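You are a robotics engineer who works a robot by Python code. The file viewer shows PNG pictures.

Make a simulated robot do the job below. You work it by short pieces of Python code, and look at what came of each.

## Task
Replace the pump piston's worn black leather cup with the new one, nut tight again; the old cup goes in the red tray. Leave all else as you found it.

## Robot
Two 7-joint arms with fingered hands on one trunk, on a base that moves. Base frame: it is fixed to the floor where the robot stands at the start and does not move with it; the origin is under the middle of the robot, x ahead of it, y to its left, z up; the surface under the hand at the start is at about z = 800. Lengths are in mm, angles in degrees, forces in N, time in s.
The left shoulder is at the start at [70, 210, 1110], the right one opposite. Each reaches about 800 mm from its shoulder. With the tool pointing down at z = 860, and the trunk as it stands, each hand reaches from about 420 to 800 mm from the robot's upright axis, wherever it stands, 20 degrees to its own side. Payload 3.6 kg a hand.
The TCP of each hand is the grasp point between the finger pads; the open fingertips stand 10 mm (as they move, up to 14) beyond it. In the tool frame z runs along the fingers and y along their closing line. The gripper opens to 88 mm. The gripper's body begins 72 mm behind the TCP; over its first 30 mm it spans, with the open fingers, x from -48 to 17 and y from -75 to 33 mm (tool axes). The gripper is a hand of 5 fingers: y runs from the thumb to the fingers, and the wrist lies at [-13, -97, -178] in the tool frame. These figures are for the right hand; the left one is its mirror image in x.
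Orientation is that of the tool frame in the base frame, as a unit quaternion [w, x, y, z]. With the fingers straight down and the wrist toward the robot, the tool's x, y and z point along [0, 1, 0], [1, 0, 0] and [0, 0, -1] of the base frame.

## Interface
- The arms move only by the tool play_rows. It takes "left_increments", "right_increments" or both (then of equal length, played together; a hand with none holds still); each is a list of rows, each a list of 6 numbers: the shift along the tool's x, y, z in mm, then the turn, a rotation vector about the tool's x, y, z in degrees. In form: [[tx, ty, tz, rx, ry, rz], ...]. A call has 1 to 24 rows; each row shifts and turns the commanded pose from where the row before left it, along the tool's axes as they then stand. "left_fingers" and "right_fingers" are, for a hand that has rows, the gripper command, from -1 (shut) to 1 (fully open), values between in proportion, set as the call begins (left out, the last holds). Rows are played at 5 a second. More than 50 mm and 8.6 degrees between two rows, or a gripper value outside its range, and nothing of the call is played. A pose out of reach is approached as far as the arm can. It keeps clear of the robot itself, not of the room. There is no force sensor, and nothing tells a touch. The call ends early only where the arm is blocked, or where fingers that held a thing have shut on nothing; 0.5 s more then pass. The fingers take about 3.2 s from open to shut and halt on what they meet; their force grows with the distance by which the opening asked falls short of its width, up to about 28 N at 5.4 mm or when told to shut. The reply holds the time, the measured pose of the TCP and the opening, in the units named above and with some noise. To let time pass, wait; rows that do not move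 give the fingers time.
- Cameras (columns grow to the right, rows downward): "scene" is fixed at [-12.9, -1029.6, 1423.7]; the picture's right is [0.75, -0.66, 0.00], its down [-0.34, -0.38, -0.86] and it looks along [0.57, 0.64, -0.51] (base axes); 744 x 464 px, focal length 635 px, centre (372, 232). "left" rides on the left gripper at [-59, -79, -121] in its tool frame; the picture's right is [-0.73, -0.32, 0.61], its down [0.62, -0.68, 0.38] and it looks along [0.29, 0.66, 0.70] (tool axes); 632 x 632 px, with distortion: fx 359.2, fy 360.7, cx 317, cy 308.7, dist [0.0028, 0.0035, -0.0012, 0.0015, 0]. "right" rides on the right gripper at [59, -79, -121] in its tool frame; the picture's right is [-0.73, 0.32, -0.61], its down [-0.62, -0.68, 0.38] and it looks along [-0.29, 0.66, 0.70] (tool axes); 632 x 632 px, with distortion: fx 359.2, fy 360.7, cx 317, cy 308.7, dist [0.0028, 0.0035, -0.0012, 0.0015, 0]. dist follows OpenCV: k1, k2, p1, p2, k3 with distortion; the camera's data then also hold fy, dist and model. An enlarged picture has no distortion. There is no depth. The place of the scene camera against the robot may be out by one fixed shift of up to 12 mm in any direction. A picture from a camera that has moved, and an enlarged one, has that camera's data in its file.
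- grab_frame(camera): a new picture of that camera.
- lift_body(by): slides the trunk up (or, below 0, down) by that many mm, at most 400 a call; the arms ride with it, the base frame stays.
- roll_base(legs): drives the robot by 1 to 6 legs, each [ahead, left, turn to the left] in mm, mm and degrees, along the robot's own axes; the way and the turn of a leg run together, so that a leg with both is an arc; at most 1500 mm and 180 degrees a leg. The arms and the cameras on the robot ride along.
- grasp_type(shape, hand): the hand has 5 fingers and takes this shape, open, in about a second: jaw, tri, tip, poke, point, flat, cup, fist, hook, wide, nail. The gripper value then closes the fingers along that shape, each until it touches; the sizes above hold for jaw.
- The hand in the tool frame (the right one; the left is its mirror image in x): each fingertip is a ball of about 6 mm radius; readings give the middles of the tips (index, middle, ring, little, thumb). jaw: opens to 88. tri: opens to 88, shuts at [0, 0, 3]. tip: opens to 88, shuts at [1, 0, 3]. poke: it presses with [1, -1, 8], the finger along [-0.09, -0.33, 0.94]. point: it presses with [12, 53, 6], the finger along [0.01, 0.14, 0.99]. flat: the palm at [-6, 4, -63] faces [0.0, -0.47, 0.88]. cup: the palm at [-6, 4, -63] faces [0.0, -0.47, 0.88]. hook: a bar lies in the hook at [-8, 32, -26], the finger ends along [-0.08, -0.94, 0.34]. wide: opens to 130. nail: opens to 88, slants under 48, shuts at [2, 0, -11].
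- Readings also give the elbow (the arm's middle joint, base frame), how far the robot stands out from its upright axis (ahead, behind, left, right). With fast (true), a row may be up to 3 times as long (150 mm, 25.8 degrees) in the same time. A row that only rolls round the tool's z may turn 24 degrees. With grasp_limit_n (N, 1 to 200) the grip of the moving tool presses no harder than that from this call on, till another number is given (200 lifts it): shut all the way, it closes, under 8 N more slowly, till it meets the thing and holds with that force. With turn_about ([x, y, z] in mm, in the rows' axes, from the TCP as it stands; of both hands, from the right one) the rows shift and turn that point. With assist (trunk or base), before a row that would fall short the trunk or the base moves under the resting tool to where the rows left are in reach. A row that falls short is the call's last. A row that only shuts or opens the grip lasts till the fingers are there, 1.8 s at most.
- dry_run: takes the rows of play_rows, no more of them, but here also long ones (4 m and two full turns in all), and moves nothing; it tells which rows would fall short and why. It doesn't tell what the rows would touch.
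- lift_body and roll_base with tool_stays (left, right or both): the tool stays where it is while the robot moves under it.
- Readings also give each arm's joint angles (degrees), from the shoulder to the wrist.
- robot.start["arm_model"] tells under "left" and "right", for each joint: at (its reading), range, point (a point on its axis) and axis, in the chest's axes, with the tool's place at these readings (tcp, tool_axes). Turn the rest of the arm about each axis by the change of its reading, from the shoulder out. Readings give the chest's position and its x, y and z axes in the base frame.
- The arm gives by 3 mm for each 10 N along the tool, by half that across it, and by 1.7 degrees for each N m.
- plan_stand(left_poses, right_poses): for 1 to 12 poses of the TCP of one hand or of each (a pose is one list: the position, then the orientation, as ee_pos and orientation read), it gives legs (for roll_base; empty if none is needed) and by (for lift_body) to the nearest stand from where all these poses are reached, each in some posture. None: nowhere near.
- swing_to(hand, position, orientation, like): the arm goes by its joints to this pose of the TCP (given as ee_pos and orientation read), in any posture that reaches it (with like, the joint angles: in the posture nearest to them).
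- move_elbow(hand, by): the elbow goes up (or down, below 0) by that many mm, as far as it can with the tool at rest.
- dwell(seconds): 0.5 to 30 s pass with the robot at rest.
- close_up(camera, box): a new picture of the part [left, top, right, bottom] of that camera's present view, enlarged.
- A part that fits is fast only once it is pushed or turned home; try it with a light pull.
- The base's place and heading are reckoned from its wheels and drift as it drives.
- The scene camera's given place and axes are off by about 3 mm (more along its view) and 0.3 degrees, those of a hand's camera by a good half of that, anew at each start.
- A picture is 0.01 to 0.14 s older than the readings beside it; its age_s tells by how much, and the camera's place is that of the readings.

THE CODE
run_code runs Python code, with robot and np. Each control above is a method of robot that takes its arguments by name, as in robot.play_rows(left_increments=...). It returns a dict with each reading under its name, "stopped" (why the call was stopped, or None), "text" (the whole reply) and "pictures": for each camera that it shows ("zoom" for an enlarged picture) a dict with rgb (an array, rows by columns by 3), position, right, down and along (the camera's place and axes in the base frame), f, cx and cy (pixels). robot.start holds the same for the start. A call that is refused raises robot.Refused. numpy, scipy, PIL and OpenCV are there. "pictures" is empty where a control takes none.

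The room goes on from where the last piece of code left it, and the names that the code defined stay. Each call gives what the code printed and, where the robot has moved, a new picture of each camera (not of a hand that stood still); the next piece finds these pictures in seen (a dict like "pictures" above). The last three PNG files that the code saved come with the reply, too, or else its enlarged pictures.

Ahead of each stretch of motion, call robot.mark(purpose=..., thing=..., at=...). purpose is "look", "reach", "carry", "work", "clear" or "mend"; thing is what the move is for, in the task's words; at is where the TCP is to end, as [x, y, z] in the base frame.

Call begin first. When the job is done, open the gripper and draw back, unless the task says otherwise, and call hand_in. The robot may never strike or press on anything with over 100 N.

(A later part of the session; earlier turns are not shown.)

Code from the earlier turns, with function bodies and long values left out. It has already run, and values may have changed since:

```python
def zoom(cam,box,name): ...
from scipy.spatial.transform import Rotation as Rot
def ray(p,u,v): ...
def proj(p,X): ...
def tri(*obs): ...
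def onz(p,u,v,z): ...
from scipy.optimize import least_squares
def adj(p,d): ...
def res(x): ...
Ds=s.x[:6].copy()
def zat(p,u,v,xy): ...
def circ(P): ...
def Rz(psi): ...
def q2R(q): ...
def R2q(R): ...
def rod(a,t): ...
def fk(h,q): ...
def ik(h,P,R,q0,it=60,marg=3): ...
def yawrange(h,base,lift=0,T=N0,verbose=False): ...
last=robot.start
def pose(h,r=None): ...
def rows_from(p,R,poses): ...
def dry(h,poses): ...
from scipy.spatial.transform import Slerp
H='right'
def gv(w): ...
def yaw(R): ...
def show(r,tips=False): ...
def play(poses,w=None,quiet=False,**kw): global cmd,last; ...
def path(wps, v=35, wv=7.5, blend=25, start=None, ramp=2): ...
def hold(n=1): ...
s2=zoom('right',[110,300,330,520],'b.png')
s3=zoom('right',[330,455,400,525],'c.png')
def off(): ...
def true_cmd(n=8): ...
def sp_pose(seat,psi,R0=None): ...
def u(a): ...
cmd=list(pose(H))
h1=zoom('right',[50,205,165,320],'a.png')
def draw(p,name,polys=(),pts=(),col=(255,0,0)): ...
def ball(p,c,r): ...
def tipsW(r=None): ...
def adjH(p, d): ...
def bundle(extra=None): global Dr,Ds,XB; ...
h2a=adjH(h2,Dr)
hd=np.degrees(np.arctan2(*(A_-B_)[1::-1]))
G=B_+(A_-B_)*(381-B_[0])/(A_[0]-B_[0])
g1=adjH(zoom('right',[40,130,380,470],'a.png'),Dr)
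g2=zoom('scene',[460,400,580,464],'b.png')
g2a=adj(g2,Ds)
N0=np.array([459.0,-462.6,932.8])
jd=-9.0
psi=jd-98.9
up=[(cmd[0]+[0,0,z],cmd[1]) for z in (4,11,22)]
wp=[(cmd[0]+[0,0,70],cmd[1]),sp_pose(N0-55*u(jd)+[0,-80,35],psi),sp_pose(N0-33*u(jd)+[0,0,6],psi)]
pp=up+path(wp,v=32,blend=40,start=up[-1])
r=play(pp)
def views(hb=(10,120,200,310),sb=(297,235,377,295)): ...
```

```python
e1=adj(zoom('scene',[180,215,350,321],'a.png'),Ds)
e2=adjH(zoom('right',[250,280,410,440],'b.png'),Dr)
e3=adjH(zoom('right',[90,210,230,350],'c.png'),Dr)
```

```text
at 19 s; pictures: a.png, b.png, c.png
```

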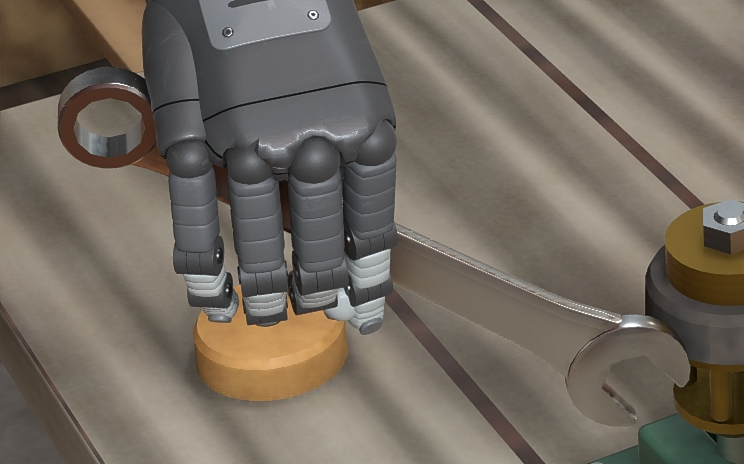

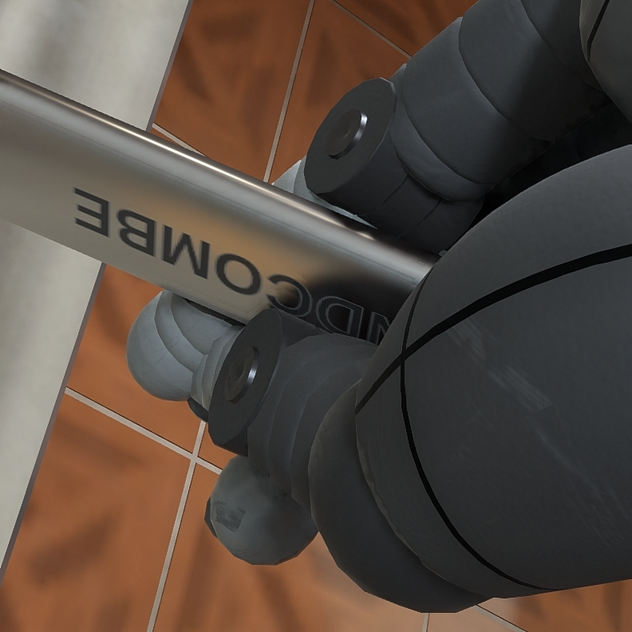

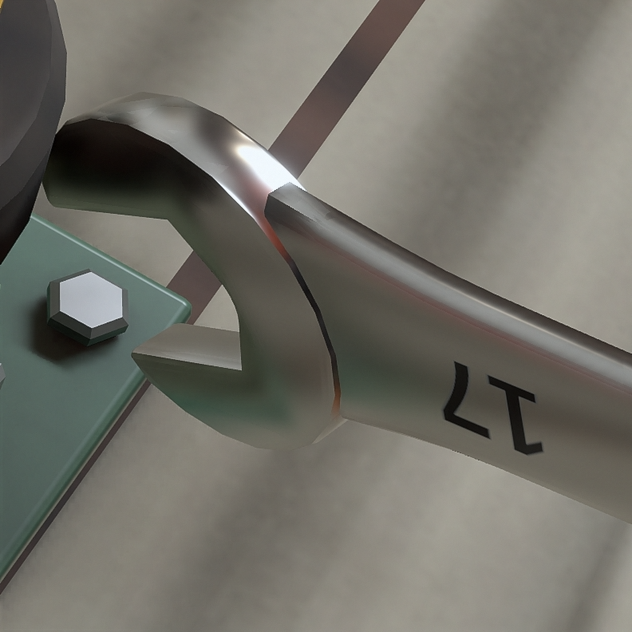

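```python
h1a=adjH(h1,Dr);s3a=adjH(s3,Dr);s2a=adjH(s2,Dr)
Rs0=Rot.from_euler('z',hd,degrees=True).as_matrix();Os=np.array([G[0],G[1],820.5])
loc=lambda X:Rs0.T@(X-Os)
SM={k:loc(onz(h1a,*uv,823.3)) for k,uv in dict(j0=(104,279),j1=(296,368),j2=(374,244),j3=(195,147),sev=(554,510),sevb=(627,484)).items()}
SM.update({k:loc(onz(h2a,*uv,823.3)) for k,uv in dict(E=(341,262),O=(415,319),C=(442,341),D=(466,360),G=(541,419),one=(206,122),e1=(300,305),e2=(440,415),e3=(560,510),f1=(350,205),f2=(470,305),f3=(590,405)).items()})
dd=np.linalg.norm(onz(s3a,379,325,825.6)[:2]-onz(s2a,433,318,823.3)[:2])
SM['ringT']=np.array([SM['C'][0]-dd,0,5.2]);SM['ringB']=SM['ringT']*[1,1,-1]
for k in('j0','j1','j2','j3'):SM[k+'b']=SM[k]*[1,1,-1]
for k,v in SM.items():print(k,v)
def fit_sp(ob,x0):
    def res(x):
        R=Rot.from_rotvec(x[3:]).as_matrix()
        return np.concatenate([proj(p,x[:3]+R@SM[k])[0]-uv for p,k,uv in ob])
    s=least_squares(res,x0);R=Rot.from_rotvec(s.x[3:]).as_matrix()
    print('res',s.fun.round(1));print('origin',s.x[:3],'yaw,pitch,roll',Rot.from_matrix(R).as_euler('ZYX',degrees=True))
    p,Rt=pose(H);print('in tool',Rt.T@(s.x[:3]-p),'\n',Rt.T@R)
    return s.x[:3],R
Op,Rp=fit_sp([(e3,'sev',(443,415)),(e3,'sevb',(461,364)),(e3,'j1',(241,370)),(e3,'j0',(133,354)),(e2,'E',(92,211)),(e2,'O',(238,276)),(e2,'D',(340,318)),(e1,'ringB',(108,128)),(e1,'j3b',(685,388)),(e1,'j0b',(632,424))],np.r_[340,-423,950,Rot.from_euler('ZYX',[-20,20,-70],degrees=True).as_rotvec()])
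print(Op+Rp@SM['ringB'],Op+Rp@SM['j0'],Op+Rp@SM['j3'])
print('tips in spanner frame',(tipsW()-Op)@Rp)
e4=adjH(zoom('right',[175,58,290,173],'a.png'),Dr)
```

```text
j0 [102.62  14.41   2.8 ]
j1 [85.26  9.25  2.8 ]
j2 [90.32 -7.74  2.8 ]
j3 [108.28  -3.31   2.8 ]
sev [57.9   3.72  2.8 ]
sevb [54.57 -4.33  2.8 ]
E [14.51  0.41  2.8 ]
O [-1.5  0.1  2.8]
C [-7.62  0.17  2.8 ]
D [-13.06   0.14   2.8 ]
G [-30.5   0.    2.8]
one [46.17 -4.24  2.8 ]
e1 [15.5  11.21  2.8 ]
e2 [-14.43  11.33   2.8 ]
e3 [-41.85  11.54   2.8 ]
f1 [19.3  -9.28  2.8 ]
f2 [-8.23 -8.91  2.8 ]
f3 [-37.42  -8.52   2.8 ]
ringT [-91.66   0.     5.2 ]
ringB [-91.66   0.    -5.2 ]
j0b [102.62  14.41  -2.8 ]
j1b [85.26  9.25 -2.8 ]
j2b [90.32 -7.74 -2.8 ]
j3b [108.28  -3.31  -2.8 ]
res [ 1.3  3.1  1.8 -1.7  2.9 -0.2  0.5  0.7 -0.4  2.2 -6.  -4.5 -0.7  0.2  0.5  1.9 -4.5 -3.6  1.7 -7.8]
origin [ 351.5  -430.05  955.33] yaw,pitch,roll [-28.27  37.2  -86.62]
in tool [ 13.15   2.97 -16.52] 
 [[ 0.78 -0.58  0.21]
 [ 0.14 -0.17 -0.98]
 [ 0.61  0.79 -0.05]]
[ 284.57 -399.94 1010.5 ] [ 417.65 -461.49  881.97] [ 430.54 -469.61  892.64]
tips in spanner frame [[  6.21  19.61  -3.63]
 [ -9.32  25.7    5.37]
 [-19.28  32.84  -1.81]
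 [-34.28  33.17 -12.35]
 [ -1.57  19.06  -4.66]]
at 19 s; pictures: a.png
```

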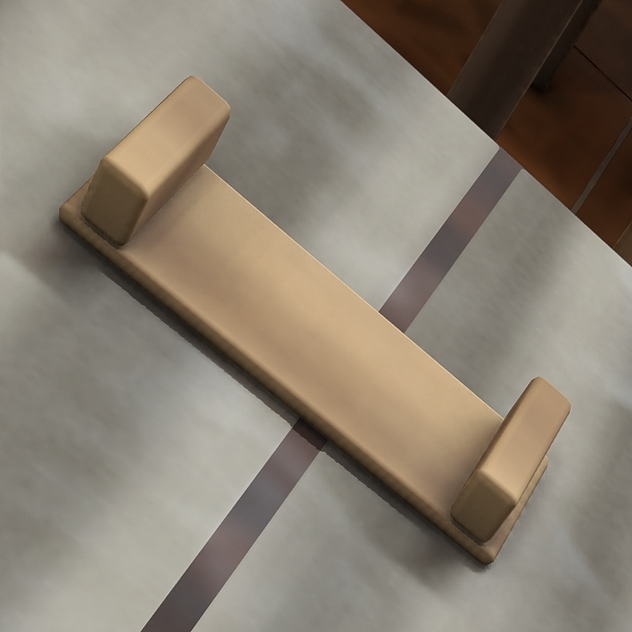

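```python
p_,Rt=pose(H);spO=Rt.T@(Op-p_);spR=Rt.T@Rp
cmd[0]=true_cmd()
def hand_for(origin,ypr,pt=(0,0,0)):
    Rs=Rot.from_euler('ZYX',ypr,degrees=True).as_matrix();Rh=Rs@spR.T
    return (np.array(origin,float)-Rs@np.array(pt,float)-Rh@spO,Rh)
for a,b in [((146,196),(s2a,128,288)),((103,160),(s2a,83,256)),((60,212),(s2a,47,260)),((516,505),(s2a,521,532))]:
    print(tri((e4,*a),b))
for z in (816,818):print([onz(e4,*uv,z) for uv in[(146,196),(103,160),(191,76),(230,110),(516,505),(479,472),(538,377),(572,405)]])
hc=Op+Rp@[93,2,0]
tt=np.array(last['right_fingertips'])
for pit,rol in [(15,-50),(20,-55),(25,-60),(10,-40)]:
    wp=[hand_for(hc+[-12,-8,0],(-24,24,-80),(93,2,0)),hand_for([345,-600,915],(-16,pit,-65)),hand_for([383,-750,865],(-10,pit,rol)),hand_for([383,-750,845],(-10,pit,rol))]
    print(pit,rol,dry(H,path(wp,v=22,wv=4)[:24]));print('wrist',wp[-1][0]+wp[-1][1]@[-13,-97,-178],'cam',wp[-1][0]+wp[-1][1]@[59,-79,-121])
```

```text
(array([ 423.37, -736.29,  818.78]), [0.49, 0.49])
(array([ 431.93, -737.87,  818.81]), [0.27, 0.27])
(array([ 434.92, -739.75,  803.07]), [0.26, 0.26])
(array([ 339.58, -725.99,  816.05]), [0.37, 0.37])
[array([ 422.91, -740.75,  816.  ]), array([ 431.79, -742.29,  816.  ]), array([ 425.04, -784.05,  816.  ]), array([ 416.26, -782.52,  816.  ]), array([ 339.19, -726.45,  816.  ]), array([ 348.32, -728.59,  816.  ]), array([ 341.41, -769.97,  816.  ]), array([ 332.55, -768.95,  816.  ])]
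[array([ 422.9 , -737.69,  818.  ]), array([ 431.7 , -739.21,  818.  ]), array([ 425.  , -780.62,  818.  ]), array([ 416.3 , -779.11,  818.  ]), array([ 339.86, -723.5 ,  818.  ]), array([ 348.92, -725.62,  818.  ]), array([ 342.06, -766.67,  818.  ]), array([ 333.27, -765.65,  818.  ])]
15 -50 every row is in reach
right fingertips at the last pose, as now bent (base frame): [[387.0, -740.0, 825.0], [374.0, -727.0, 830.0], [361.0, -727.0, 823.0], [343.0, -732.0, 821.0], [379.0, -741.0, 827.0]]
wrist [ 294.79 -719.65 1012.48] cam [ 382.19 -738.72  985.03]
20 -55 every row is in reach
right fingertips at the last pose, as now bent (base frame): [[385.0, -741.0, 824.0], [372.0, -728.0, 830.0], [359.0, -729.0, 824.0], [341.0, -734.0, 824.0], [377.0, -742.0, 828.0]]
wrist [ 310.98 -710.35 1018.19] cam [ 395.76 -729.25  983.36]
25 -60 every row is in reach
right fingertips at the last pose, as now bent (base frame): [[383.0, -743.0, 824.0], [370.0, -730.0, 830.0], [356.0, -731.0, 826.0], [339.0, -737.0, 828.0], [375.0, -743.0, 828.0]]
wrist [ 327.   -701.23 1021.75] cam [ 408.57 -719.81  979.8 ]
10 -40 every row is in reach
right fingertips at the last pose, as now bent (base frame): [[390.0, -738.0, 827.0], [377.0, -725.0, 833.0], [364.0, -723.0, 825.0], [347.0, -727.0, 820.0], [381.0, -738.0, 829.0]]
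wrist [ 276.63 -740.99 1004.24] cam [ 366.08 -759.77  984.12]
at 19 s; pictures: scene
```

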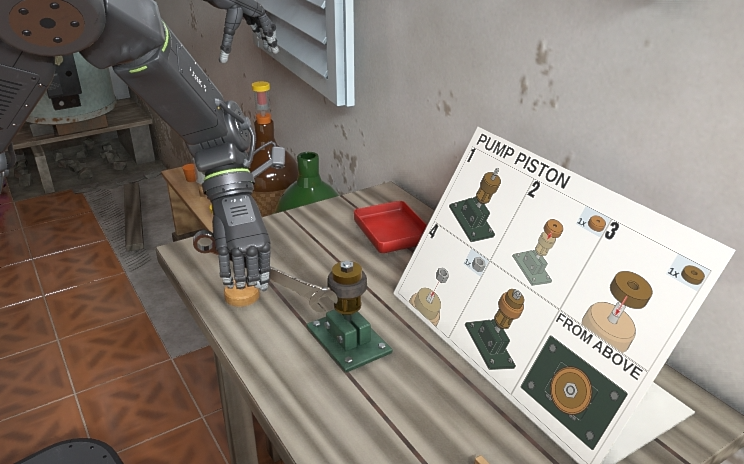

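```python
wp=[hand_for(hc+[-14,-6,2],(-25,24,-80),(93,2,0)),hand_for([340,-560,915],(-18,21,-70)),hand_for([382.5,-750,872],(-9.6,22,-58))]
pp=path(wp,v=20,wv=3,blend=30);print(len(pp),dry(H,pp[:24]))
robot.mark(purpose='mend',thing='spanner back on its rest',at=[float(x) for x in wp[-1][0]])
r=play(pp);show(r,True)
e2=adjH(zoom('right',[250,280,410,440],'b.png'),Dr)
e3=adjH(zoom('right',[90,210,230,350],'c.png'),Dr)
e1=adj(zoom('scene',[390,370,550,464],'a.png'),Ds)
```

```text
23 every row is in reach
right fingertips at the last pose, as now bent (base frame): [[384.0, -742.0, 851.0], [371.0, -729.0, 857.0], [357.0, -730.0, 852.0], [340.0, -736.0, 853.0], [376.0, -742.0, 855.0]]
t 24.2 stop None pos [ 379.5 -738.   854.5] yaw -100.05 tilt [20.34 18.69] w 0.0 | err [ 2.7   0.21 -0.67] chestz 1110.4
t 24.2 stop None pos [ 379.5 -738.   854.5] yaw -100.05 tilt [20.34 18.69] w 0.0 | err [ 2.7   0.21 -0.67] chestz 1110.4
[[6.2, 2.7, 2.4], [-8.3, -9.3, -0.4], [-21.5, -3.5, -2.0], [-35.7, 4.6, -10.3], [-1.5, 4.8, -1.0]] [9.9, 90.7, -25.1, 56.9, 90.4, -59.3, 77.7] [96.3, -518.7, 1104.5]
at 24 s; pictures: scene, right, b.png, c.png, a.png
```

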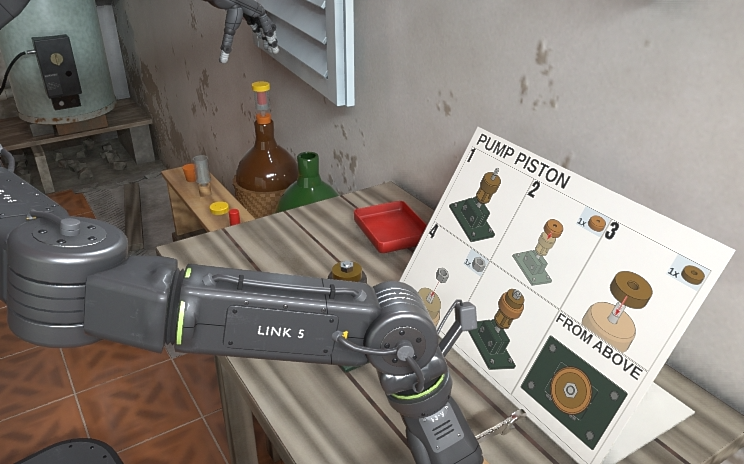

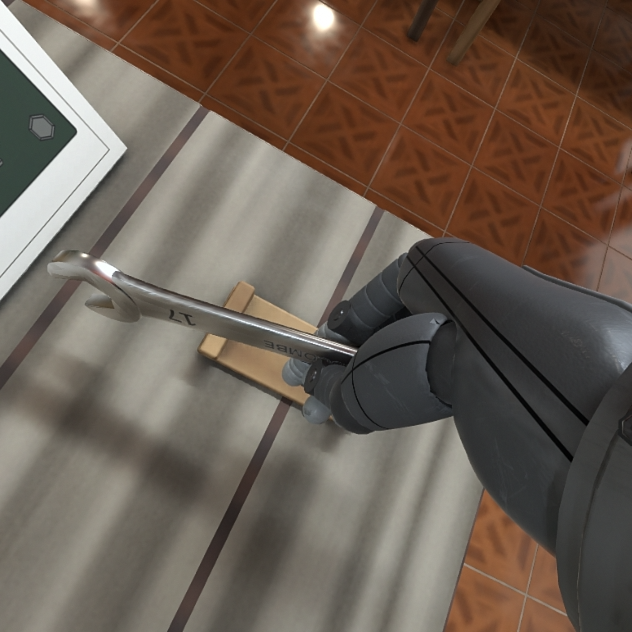

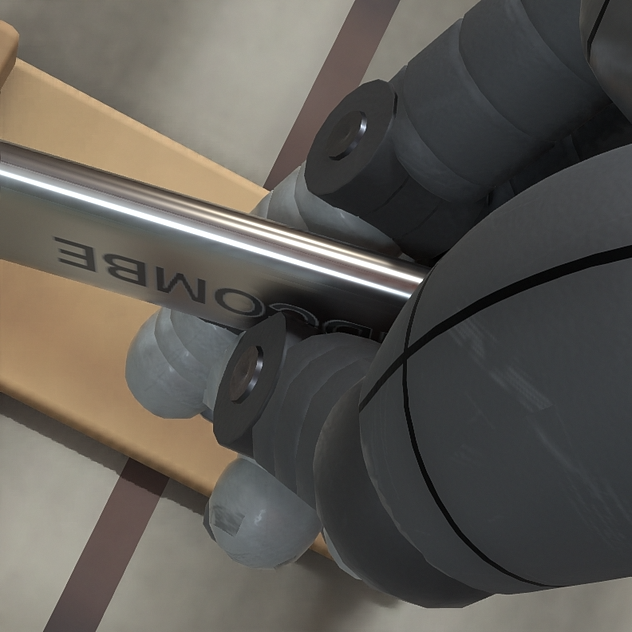

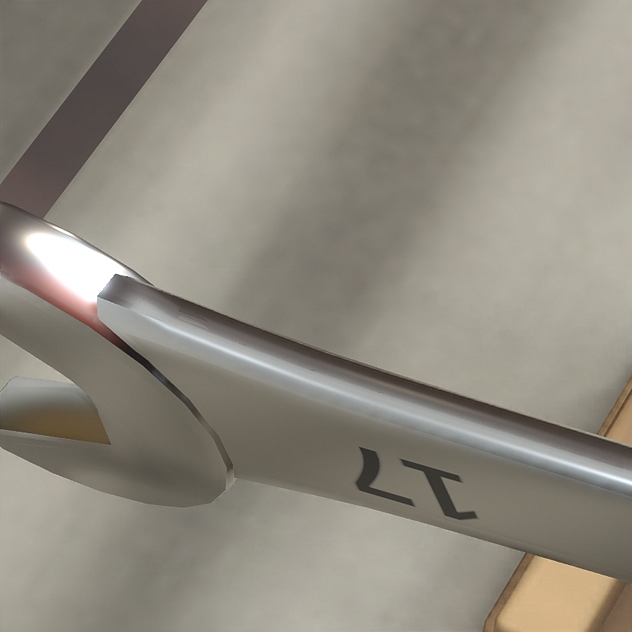

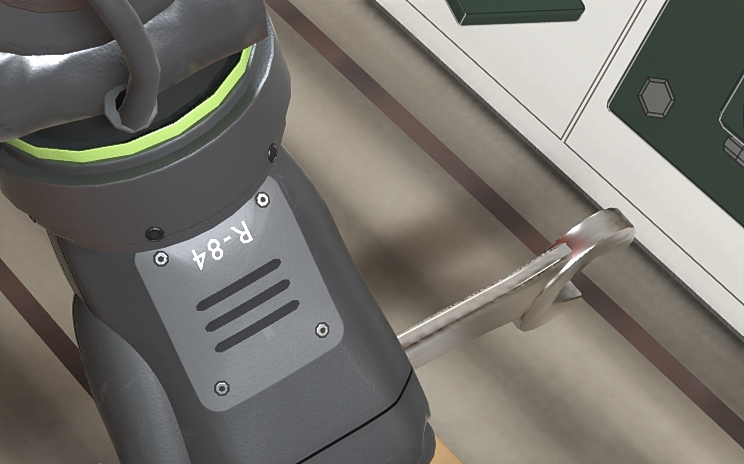

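```python
e5=adjH(zoom('right',[35,225,155,345],'a.png'),Dr)
Op,Rp=fit_sp([(e3,'sev',(356,487)),(e3,'sevb',(368,451)),(e3,'j1',(110,444)),(e2,'E',(76,254)),(e2,'O',(236,298)),(e1,'j3b',(632,238)),(e1,'j0b',(583,295))],np.r_[385,-750,872,Rot.from_euler('ZYX',[-10,10,-70],degrees=True).as_rotvec()])
draw(e5,'a.png',[],[Op+Rp@SM[k] for k in('j0','j1','j2','j3','j0b','j3b')])
print('tips in spanner frame',(tipsW()-Op)@Rp)
```

```text
res [ 3.   0.3  0.5 -1.3  2.  -4.9 -0.5 -0.1 -5.8  0.3 -9.6  0.4 -5.2 -6.7]
origin [ 386.14 -747.28  869.96] yaw,pitch,roll [ -0.38  12.99 -74.22]
in tool [ 12.88   1.12 -14.21] 
 [[ 0.84 -0.53 -0.14]
 [-0.06  0.16 -0.98]
 [ 0.54  0.83  0.11]]
tips in spanner frame [[  3.28  17.64   1.12]
 [ -9.68  20.97  14.65]
 [-21.97  27.52  10.6 ]
 [-38.86  29.39   3.71]
 [ -5.14  19.19  -0.24]]
at 24 s; pictures: a.png
```

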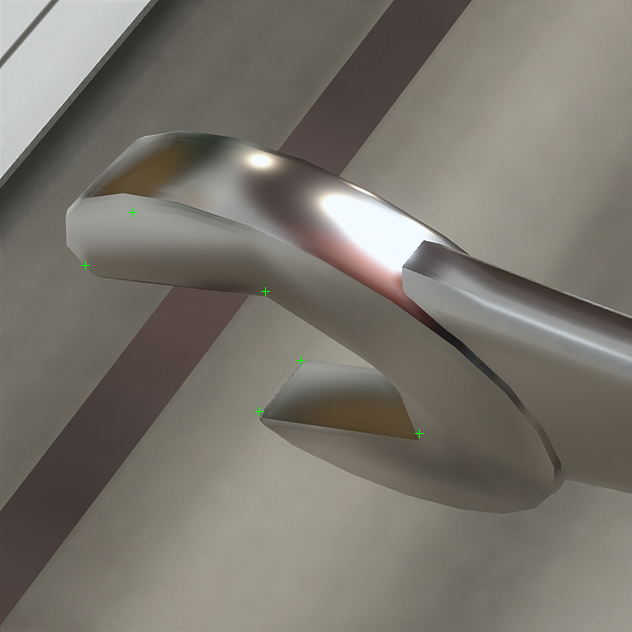

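```python
p_,Rt=pose(H);spO=Rt.T@(Op-p_);spR=Rt.T@Rp
tg=hand_for([424.8,-754.6,818.5],(-9.6,15,-57),(42,10.5,-2.8))
print(tg[0]+np.array(last['right_fingertips'])@tg[1].T)
r=play(path([(tg[0]-off()*0.7,tg[1])],v=8,wv=3));show(r,True)
e2=adjH(zoom('right',[250,280,410,440],'b.png'),Dr)
e3=adjH(zoom('right',[35,190,235,390],'c.png'),Dr)
e1=adj(zoom('scene',[420,390,560,464],'a.png'),Ds)
```

```text
[[ 388.14 -741.12  824.8 ]
 [ 379.16 -726.26  832.57]
 [ 365.51 -723.77  828.31]
 [ 347.28 -725.52  827.55]
 [ 379.54 -739.97  825.01]]
t 26.6 stop None pos [ 381.5 -739.5  828.4] yaw -117.13 tilt [25.02 27.39] w 0.0 | err [ 0.48 -2.34  0.44] chestz 1110.4
t 26.6 stop None pos [ 381.5 -739.5  828.4] yaw -117.13 tilt [25.02 27.39] w 0.0 | err [ 0.48 -2.34  0.44] chestz 1110.4
[[6.2, 2.7, 2.4], [-8.3, -9.3, -0.4], [-21.5, -3.5, -2.0], [-35.7, 4.6, -10.3], [0.3, 4.9, -1.6]] [52.6, 68.8, -26.0, 19.3, 64.7, -80.8, 66.6] [183.7, -489.6, 1056.2]
at 27 s; pictures: scene, right, b.png, c.png, a.png
```

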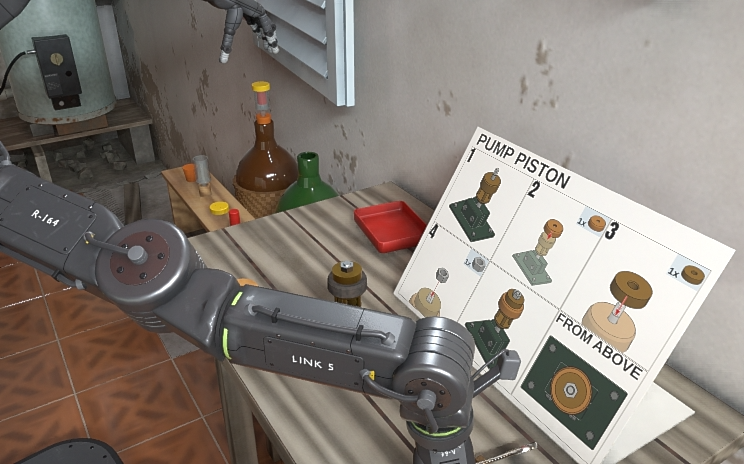

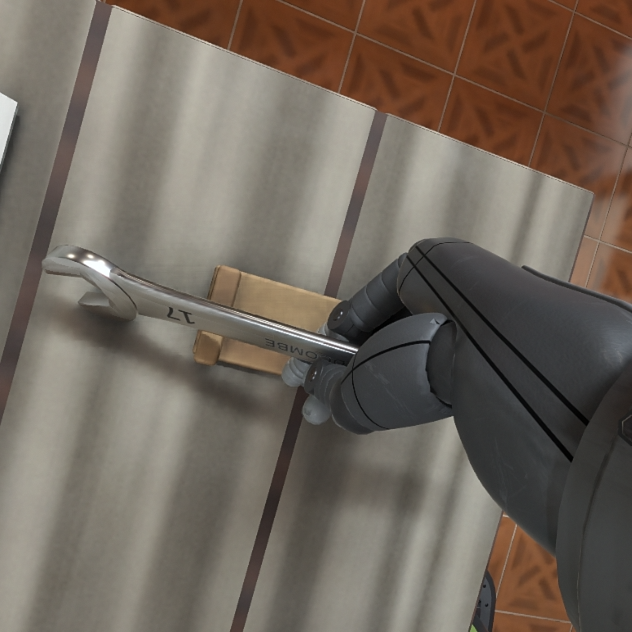

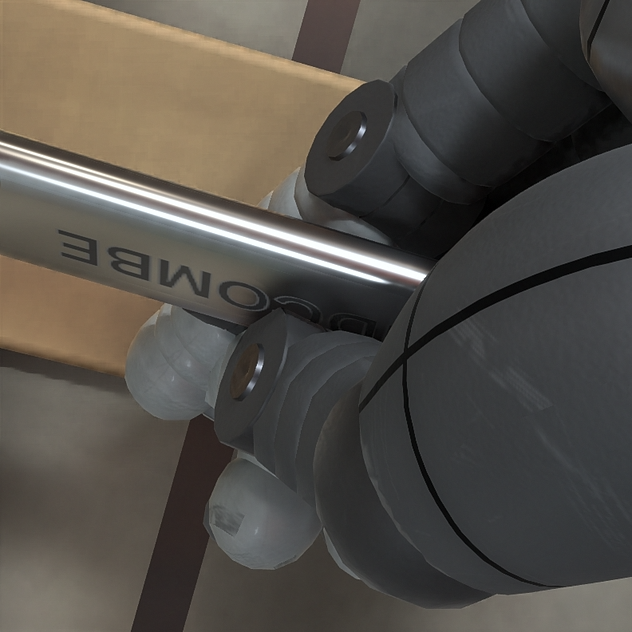

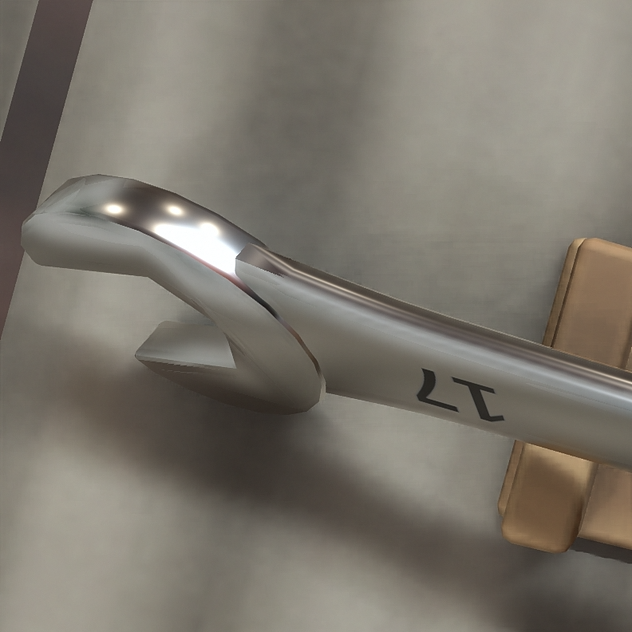

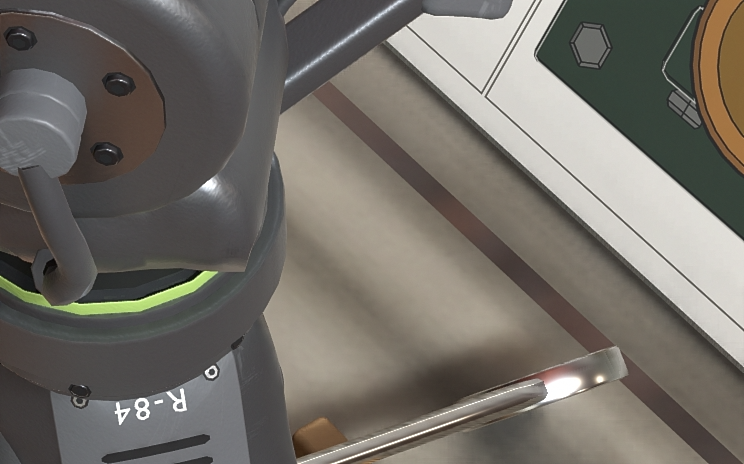

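```python
Op,Rp=fit_sp([(e3,'sev',(417,400)),(e3,'sevb',(428,371)),(e3,'j1',(236,367)),(e3,'j0',(136,357)),(e3,'j2',(151,276)),(e2,'E',(80,247)),(e2,'O',(237,292)),(e1,'j3',(615,347)),(e1,'j3b',(628,373))],np.r_[Op,Rot.from_matrix(Rp).as_rotvec()])
print('edge at post',Op+Rp@[42,10.5,-2.8],'rear',Op+Rp@[-42,10.5,-2.8],'head',Op+Rp@[90,21,-2.8])
p_,Rt=pose(H)
Rr=Rot.from_euler('z',-9.6,degrees=True).as_matrix();Cr=np.array([382.5,-752.5,0])
op=np.array([[5,21,3],[-9,21,3],[-23,22,0],[-36,23,-10],[0,-21,3.]])
print('now',(tipsW()-Cr)@Rr);print('open',(p_+op@Rt.T-Cr)@Rr)
piv=tipsW()[0]
for ang in(10,18,25):
    Q=Rot.from_rotvec(Rr[:,1]*np.radians(ang)).as_matrix();R2=Q@Rt;p2=piv+Q@(p_-piv)+[0,0,-5]
    print(ang,(p2+op@R2.T-Cr)@Rr,(p2+np.array(last['right_fingertips'])@R2.T-Cr)@Rr,dry(H,[(p2,R2)]).split('\n')[0],sep='\n')
```

```text
res [  1.6  -1.5   1.7  -1.6  -0.9  -2.5  -4.8  -5.5  -3.7  -4.4  -0.6   0.9  -1.5   0.5 -13.1   2.1 -15.9   0.9]
origin [ 385.72 -753.12  838.79] yaw,pitch,roll [ -9.66  12.79 -53.96]
in tool [ 12.29   1.3  -12.58] 
 [[ 0.86 -0.5  -0.13]
 [-0.09  0.11 -0.99]
 [ 0.51  0.86  0.05]]
edge at post [ 424.54 -755.76  819.61] rear [ 343.79 -742.    838.2 ] head [ 469.87 -757.21  800.7 ]
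now [[  2.68   9.49 825.68]
 [ -8.66  22.61 833.5 ]
 [-22.54  22.74 829.31]
 [-40.22  17.93 828.62]
 [ -4.58   8.05 826.55]]
open [[ -2.46  -3.2  813.46]
 [-15.16   2.4  811.61]
 [-29.14   5.62 811.42]
 [-44.67   4.64 816.69]
 [  2.79  29.77 839.43]]
10
[[ -4.5   -3.2  809.54]
 [-17.33   2.4  809.93]
 [-31.13   5.62 812.16]
 [-45.51   4.64 820.05]
 [  5.18  29.77 834.2 ]]
[[  2.68   9.49 820.68]
 [ -7.12  22.61 830.35]
 [-21.53  22.74 828.63]
 [-39.06  17.93 831.03]
 [ -4.32   8.05 822.8 ]]
right hand would fall short: row 1 (row 1: joint 6 at its end (1 is at the shoulder); short by 4.0 mm and 9.0 degrees; no clear posture reaches the last pose from here; it does with the base 0.0 mm ahead and -100.0 to the left; it does with the tool turned by [-14.0, -20.0, -18.0] degrees about the base axes; with assist the robot looks for a place from which the rows are in reach)
18
[[ -5.98  -3.2  810.65]
 [-18.63   2.4  812.81]
 [-31.99   5.62 816.95]
 [-45.13   4.64 826.76]
 [  7.03  29.77 833.72]]
[[  2.68   9.49 820.68]
 [ -5.68  22.61 831.63]
 [-20.19  22.74 831.92]
 [-37.21  17.93 836.74]
 [ -3.96   8.05 823.76]]
right hand would fall short: row 1 (row 1: joint 6 at its end (1 is at the shoulder); short by 4.0 mm and 17.0 degrees; no clear posture reaches the last pose from here; it does with the base 0.0 mm ahead and -100.0 to the left; it does with the tool turned by [-16.0, -20.0, -16.0] degrees about the base axes; with assist the robot looks for a place from which the rows are in reach)
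25
[[ -7.14  -3.2  811.78]
 [-19.43   2.4  815.47]
 [-32.18   5.62 821.2 ]
 [-44.03   4.64 832.54]
 [  8.59  29.77 833.09]]
[[  2.68   9.49 820.68]
 [ -4.29  22.61 832.56]
 [-18.64  22.74 834.63]
 [-34.96  17.93 841.48]
 [ -3.53   8.05 824.54]]
right hand would fall short: row 1 (row 1: joint 6 at its end (1 is at the shoulder); short by 3.0 mm and 25.0 degrees; no clear posture reaches the last pose from here; it does with the base 71.0 mm ahead and -71.0 to the left; with assist the robot looks for a place from which the rows are in reach)
at 27 s; pictures: scene
```

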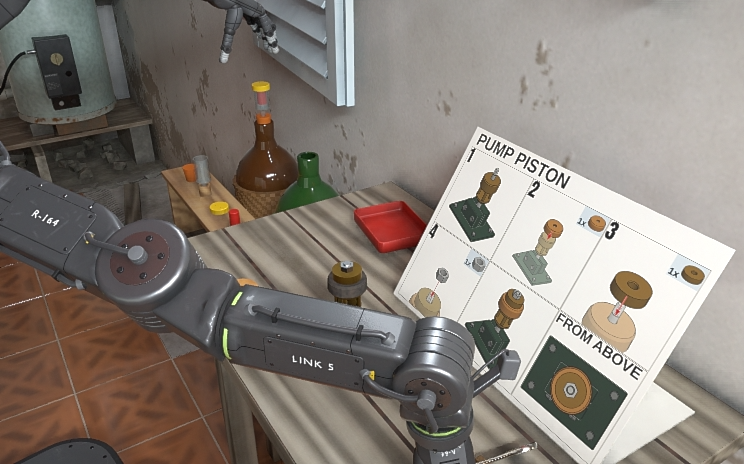

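```python
sl=Slerp([0,1],Rot.from_matrix([cmd[1],Rz(-99.6)]))
pA=cmd[0].copy();pB=Cr+Rr@[3,2,0]+[0,0,827]
pp=[(pA+(pB-pA)*t,sl(t).as_matrix()) for t in (0.05,0.12,0.2,0.27)]
print(dry(H,pp+[(pB,Rz(-99.6))]))
r=play(pp,w=14);show(r,True)
e2=adjH(zoom('right',[250,280,410,440],'b.png'),Dr)
e3=adjH(zoom('right',[35,170,255,390],'c.png'),Dr)
e1=adj(zoom('scene',[420,390,560,464],'a.png'),Ds)
```

```text
every row is in reach
right fingertips at the last pose, as now bent (base frame): [[392.0, -751.0, 824.0], [380.0, -738.0, 828.0], [365.0, -742.0, 829.0], [350.0, -747.0, 838.0], [385.0, -753.0, 829.0]]
t 28.0 stop None pos [ 382.9 -739.8  828.1] yaw -112.55 tilt [18.26 21.74] w 18.8 | err [0.59 1.1  0.4 ] chestz 1110.4
t 28.0 stop None pos [ 382.9 -739.8  828.1] yaw -112.55 tilt [18.26 21.74] w 18.8 | err [0.59 1.1  0.4 ] chestz 1110.4
[[5.1, 18.7, 2.4], [-8.9, 12.0, 2.2], [-22.3, 11.8, -0.5], [-36.0, 14.1, -10.8], [-0.2, -13.0, 2.6]] [39.5, 73.4, -26.4, 37.0, 65.3, -78.5, 74.3] [155.9, -503.7, 1048.2]
at 29 s; pictures: scene, right, b.png, c.png, a.png
```

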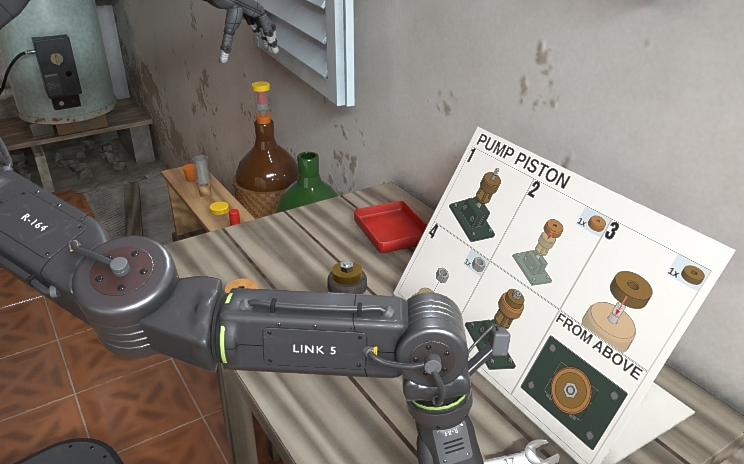

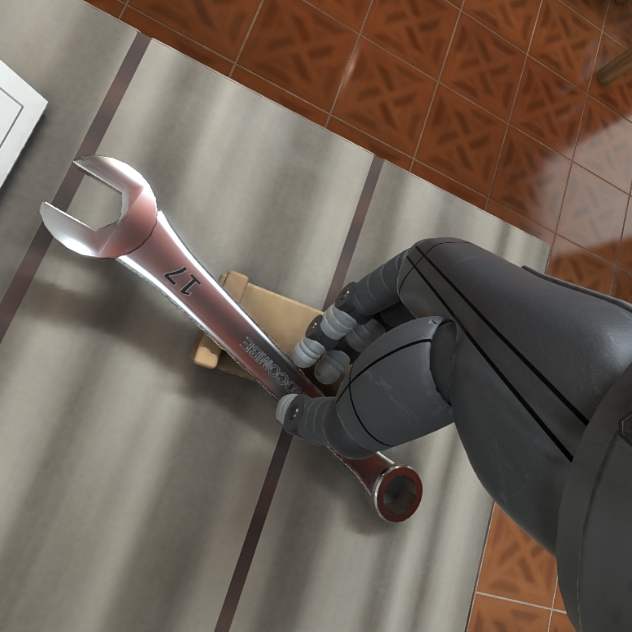

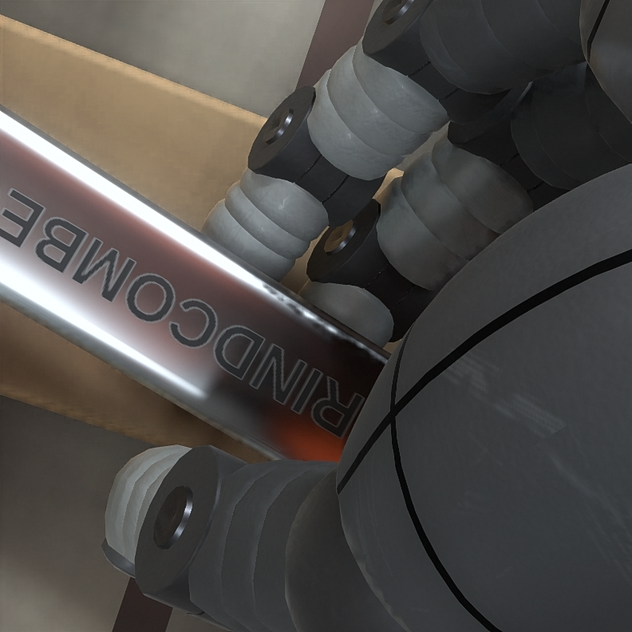

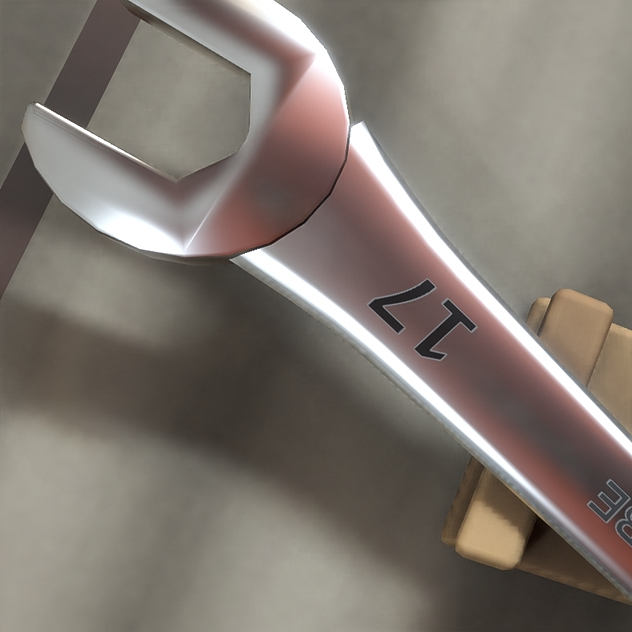

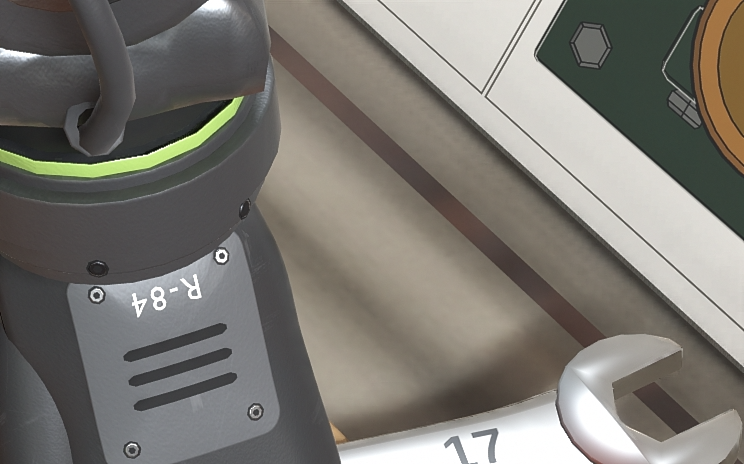

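```python
full=adjH(seen['right'],Dr)
Op,Rp=fit_sp([(e3,'sev',(369,306)),(e3,'sevb',(432,284)),(e3,'j1',(177,180)),(e3,'j0',(38,104)),(e3,'j2',(251,74)),(e2,'O',(150,298)),(e2,'D',(237,349)),(e1,'j0',(682,351)),(e1,'j1',(612,382)),(e1,'j2',(659,441)),(full,'ringT',(399.5,493.5))],np.r_[385,-745,821,0,0,-0.5])
print('rest frame',[(Op+Rp@[x,0,0]-Cr)@Rr for x in(-45,0,8,45)])
print('tips in spanner frame',(tipsW()-Op)@Rp)
print('tips in rest frame',(tipsW()-Cr)@Rr)
e5=adjH(zoom('right',[300,400,440,540],'a.png'),Dr)
draw(e5,'a.png',[np.array([Cr+Rr@[x,y,817.5] for x,y in[(-47,-22),(-36,-22),(-36,22),(-47,22),(-47,-22)]])],[Op+Rp@SM['ringT']])
draw(e3,'b.png',[np.array([Cr+Rr@[-x,y,817.5] for x,y in[(-47,-22),(-36,-22),(-36,22),(-47,22),(-47,-22)]])],[])
```

```text
res [ 14.3 -16.7   9.7 -18.    5.9   0.3  -5.7   8.4  -3.    1.5  -7.9   2.4 -17.1  15.2 -10.9  -7.9  -4.   -1.1   3.6   5.5  30.  -22.2]
origin [ 396.74 -748.74  821.27] yaw,pitch,roll [-28.45  -2.76  11.52]
in tool [15.34  5.85  6.95] 
 [[ 1.    0.05  0.08]
 [ 0.07 -0.95 -0.3 ]
 [ 0.06  0.3  -0.95]]
rest frame [array([-29.13,  20.61, 819.11]), array([ 13.41,   6.09, 821.27]), array([ 20.97,   3.51, 821.66]), array([ 55.95,  -8.43, 823.44])]
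tips in spanner frame [[ -9.6  -14.09  -0.26]
 [-24.01  -8.42   0.87]
 [-37.53  -9.67   2.49]
 [-51.61 -15.61  10.58]
 [-17.    15.91   8.58]]
tips in rest frame [[  0.03  -3.88 817.74]
 [-11.97   5.85 819.29]
 [-25.31   8.76 819.98]
 [-41.33   6.38 826.03]
 [  1.3   24.89 832.03]]
at 29 s; pictures: a.png, b.png
```

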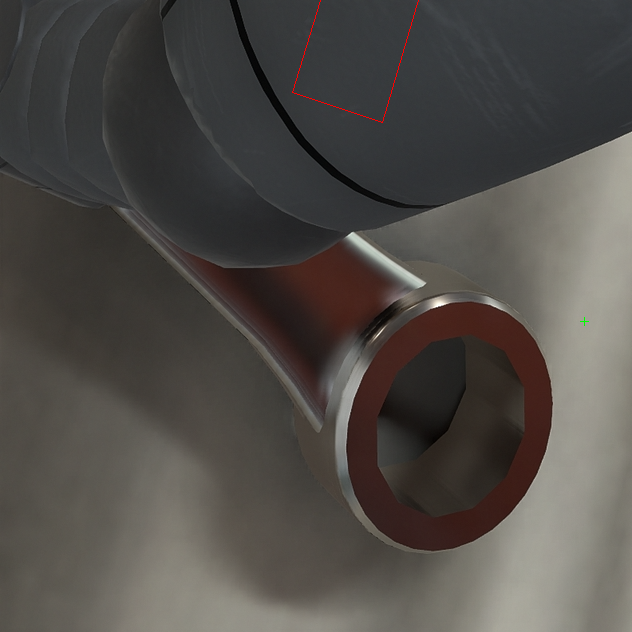

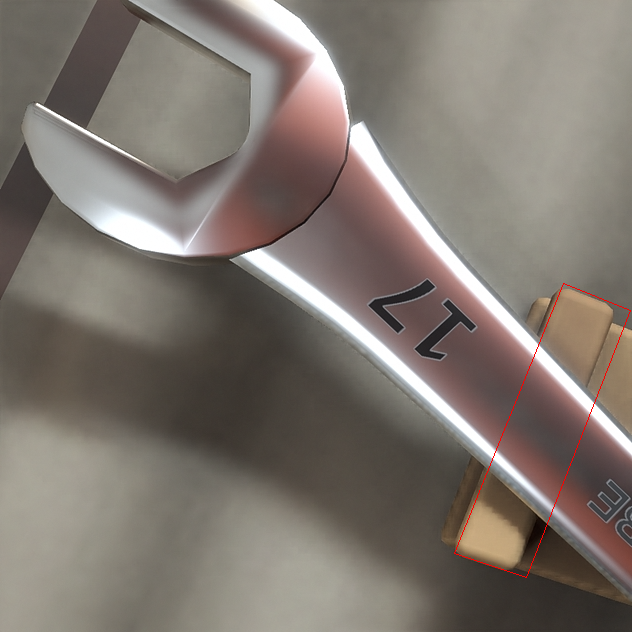

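```python
e2=adjH(zoom('right',[230,290,390,450],'b.png'),Dr)
e3=adjH(zoom('right',[10,110,260,360],'c.png'),Dr)
e1=adj(zoom('scene',[460,400,580,464],'a.png'),Ds)
```

```text
at 29 s; pictures: b.png, c.png, a.png
```

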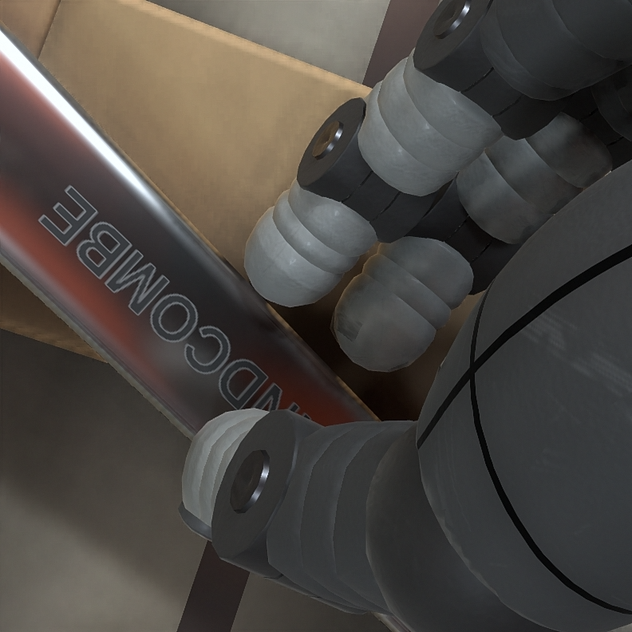

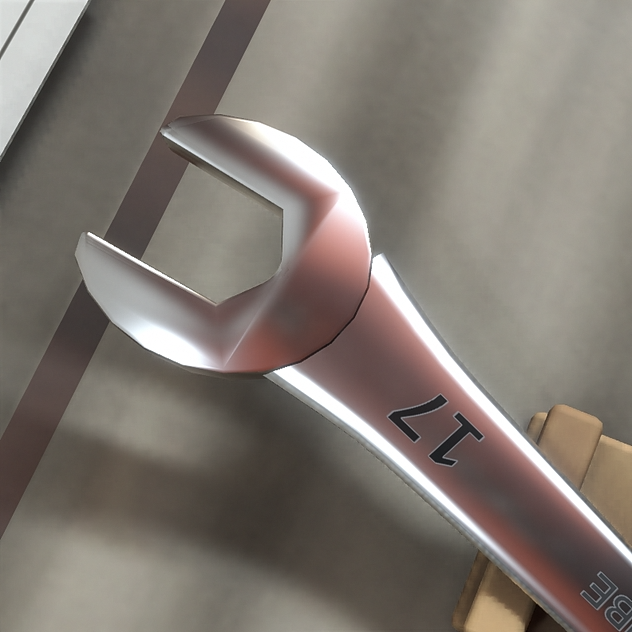

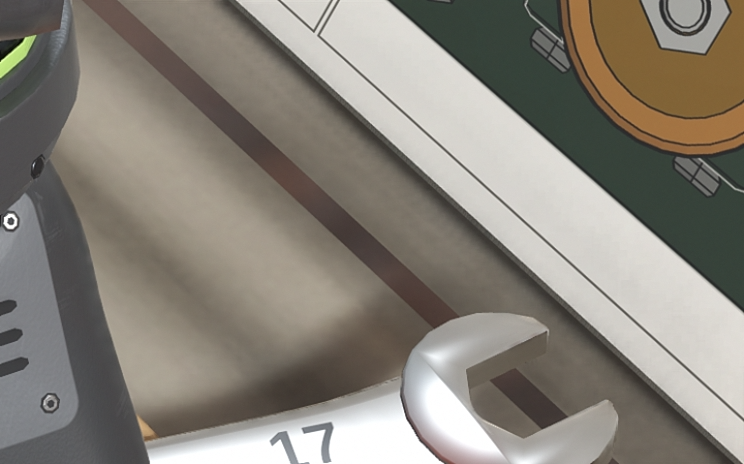

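```python
Op,Rp=fit_sp([(e3,'sev',(387,417)),(e3,'sevb',(444,398)),(e3,'j1',(216,304)),(e3,'j0',(89,233)),(e3,'j2',(283,209)),(e2,'O',(177,321)),(e2,'D',(242,381)),(e2,'E',(68,215)),(e1,'j0',(548,330)),(e1,'j1',(466,369)),(e1,'j2',(524,438)),(e5,'ringT',(451,427))],np.r_[385,-745,821,0,0,-0.5])
print('rest frame',[(Op+Rp@[x,0,0]-Cr)@Rr for x in(-92,-55,0,8,45)])
print('tips in spanner frame',(tipsW()-Op)@Rp)
print('ring low',Op+Rp@[-104,0,-5.2])
```

```text
res [ 1.9 -1.7 -0.4 -1.   4.5  0.5  3.9  1.3  3.5 -0.6 -7.3 -7.2 -2.3  2.2 -1.6  1.1 -3.5 -3.3 -0.9 -3.8  0.2 -3.   2.7  0.1]
origin [ 400.65 -742.62  818.52] yaw,pitch,roll [-33.99  -6.11   1.71]
in tool [15.73  0.89 12.91] 
 [[ 0.99  0.13  0.02]
 [ 0.12 -0.88 -0.47]
 [-0.04  0.47 -0.88]]
rest frame [array([-67.06,  50.55, 808.72]), array([-33.56,  35.35, 812.66]), array([ 16.25,  12.77, 818.52]), array([ 23.5 ,   9.48, 819.37]), array([ 57.  ,  -5.71, 823.31])]
tips in spanner frame [[ -7.94 -21.85   0.73]
 [-22.63 -17.85   3.74]
 [-35.83 -20.64   5.93]
 [-48.72 -29.2   13.66]
 [-17.08   5.32  15.27]]
ring low [ 315.46 -684.99  802.28]
at 29 s; pictures: none, as the robot has not moved
```

```python
Rsp=Rot.from_euler('ZYX',[-34,-6.3,0.5],degrees=True).as_matrix()
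Rh=Rsp@np.diag([1,-1,-1.])
Gp=Op+Rsp@[4,0,3.0]
print(Gp)
pp=path([(cmd[0]+[4,0,12],cmd[1]),(Gp+Rsp@[0,0,20],Rh)],v=10,wv=7,blend=8)
print(dry(H,pp))
robot.mark(purpose='mend',thing='spanner',at=[float(x) for x in Gp])
r=play(pp,w=60)
last=robot.grasp_type(shape='tri',hand='right');show(last,True)
```

```text
[ 403.66 -744.68  821.94]
every row is in reach
right fingertips at the last pose, as now bent (base frame): [[400.0, -757.0, 838.0], [388.0, -750.0, 838.0], [376.0, -743.0, 839.0], [364.0, -737.0, 848.0], [410.0, -734.0, 839.0]]
t 30.7 stop None pos [ 400.8 -744.   842.8] yaw -123.98 tilt [ 5.69 -3.29] w 61.6 | err [-0.94 -0.4   0.98] chestz 1109.9
t 31.6 stop None pos [ 400.8 -743.9  842.4] yaw -123.97 tilt [ 5.61 -3.15] w 83.0 | err [-0.94 -0.3   0.58] chestz 1109.9
[[8.0, 49.1, 2.5], [-7.2, 50.0, 3.3], [-20.6, -5.4, -43.0], [-30.4, -7.8, -45.9], [-0.2, -49.8, 0.3]] [71.8, 74.0, -83.5, 49.8, 55.8, -80.9, 108.2] [177.3, -496.6, 1077.7]
at 32 s; pictures: scene, right
```

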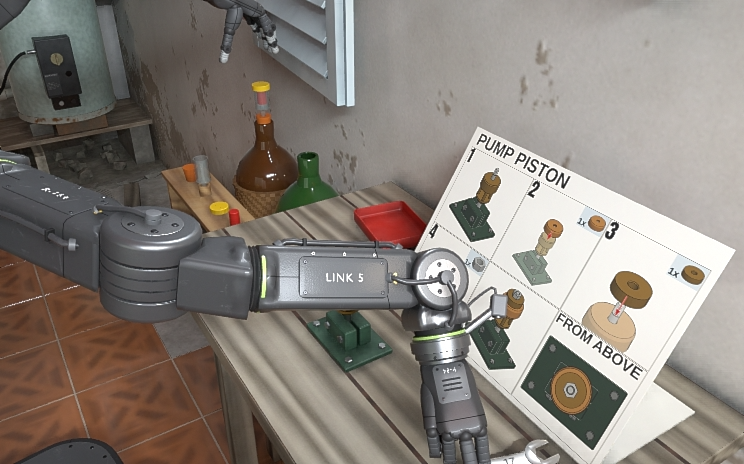

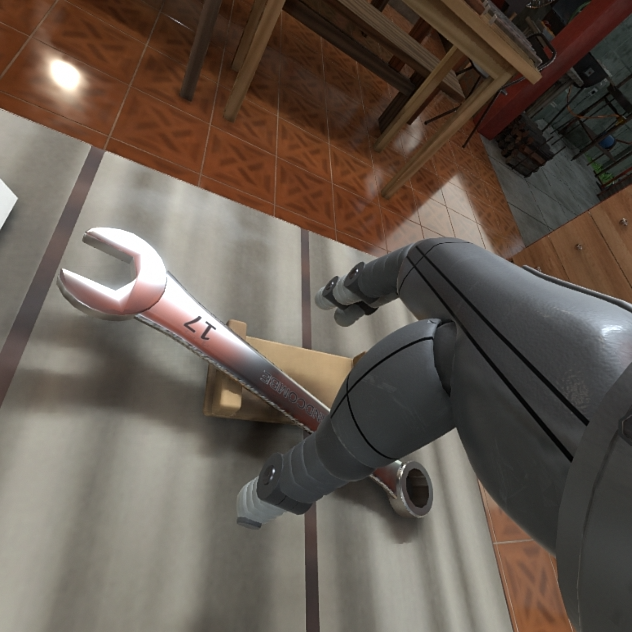

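```python
cmd[0]=true_cmd();print(off())
r=play(path([(Gp-off(),Rh)],v=5),w=32);show(r,True)
e2=adjH(zoom('right',[230,290,390,450],'b.png'),Dr)
e3=adjH(zoom('right',[50,150,250,350],'c.png'),Dr)
e5=adjH(zoom('right',[390,450,490,550],'a.png'),Dr)
pts=[Op+Rp@SM[k] for k in SM]
draw(e2,'b.png',[ball(e2,c,6) for c in tipsW()[[0,1,4]]],pts);draw(e3,'c.png',[],pts);draw(e5,'a.png',[],pts)
print('tips in spanner frame',(tipsW()-Op)@Rp)
```

```text
[-2.32 -0.66  0.35]
t 33.5 stop None pos [ 406.2 -743.5  821.3] yaw -123.97 tilt [ 5.61 -3.15] w 30.0 | err [ 0.22  0.52 -0.29] chestz 1109.9
t 33.5 stop None pos [ 406.2 -743.5  821.3] yaw -123.97 tilt [ 5.61 -3.15] w 30.0 | err [ 0.22  0.52 -0.29] chestz 1109.9
[[6.1, 21.8, 2.4], [-6.7, 21.6, 2.7], [-21.2, -5.7, -47.2], [-29.9, -7.2, -51.3], [0.4, -21.4, 2.9]] [69.3, 71.4, -83.5, 45.8, 56.6, -78.0, 108.4] [188.7, -492.1, 1068.0]
tips in spanner frame [[ 11.46 -19.41   0.24]
 [ -1.34 -19.21  -0.14]
 [-16.1    9.13  49.11]
 [-24.82  10.72  53.13]
 [  5.79  23.77  -1.19]]
at 34 s; pictures: scene, right, b.png, c.png, a.png
```

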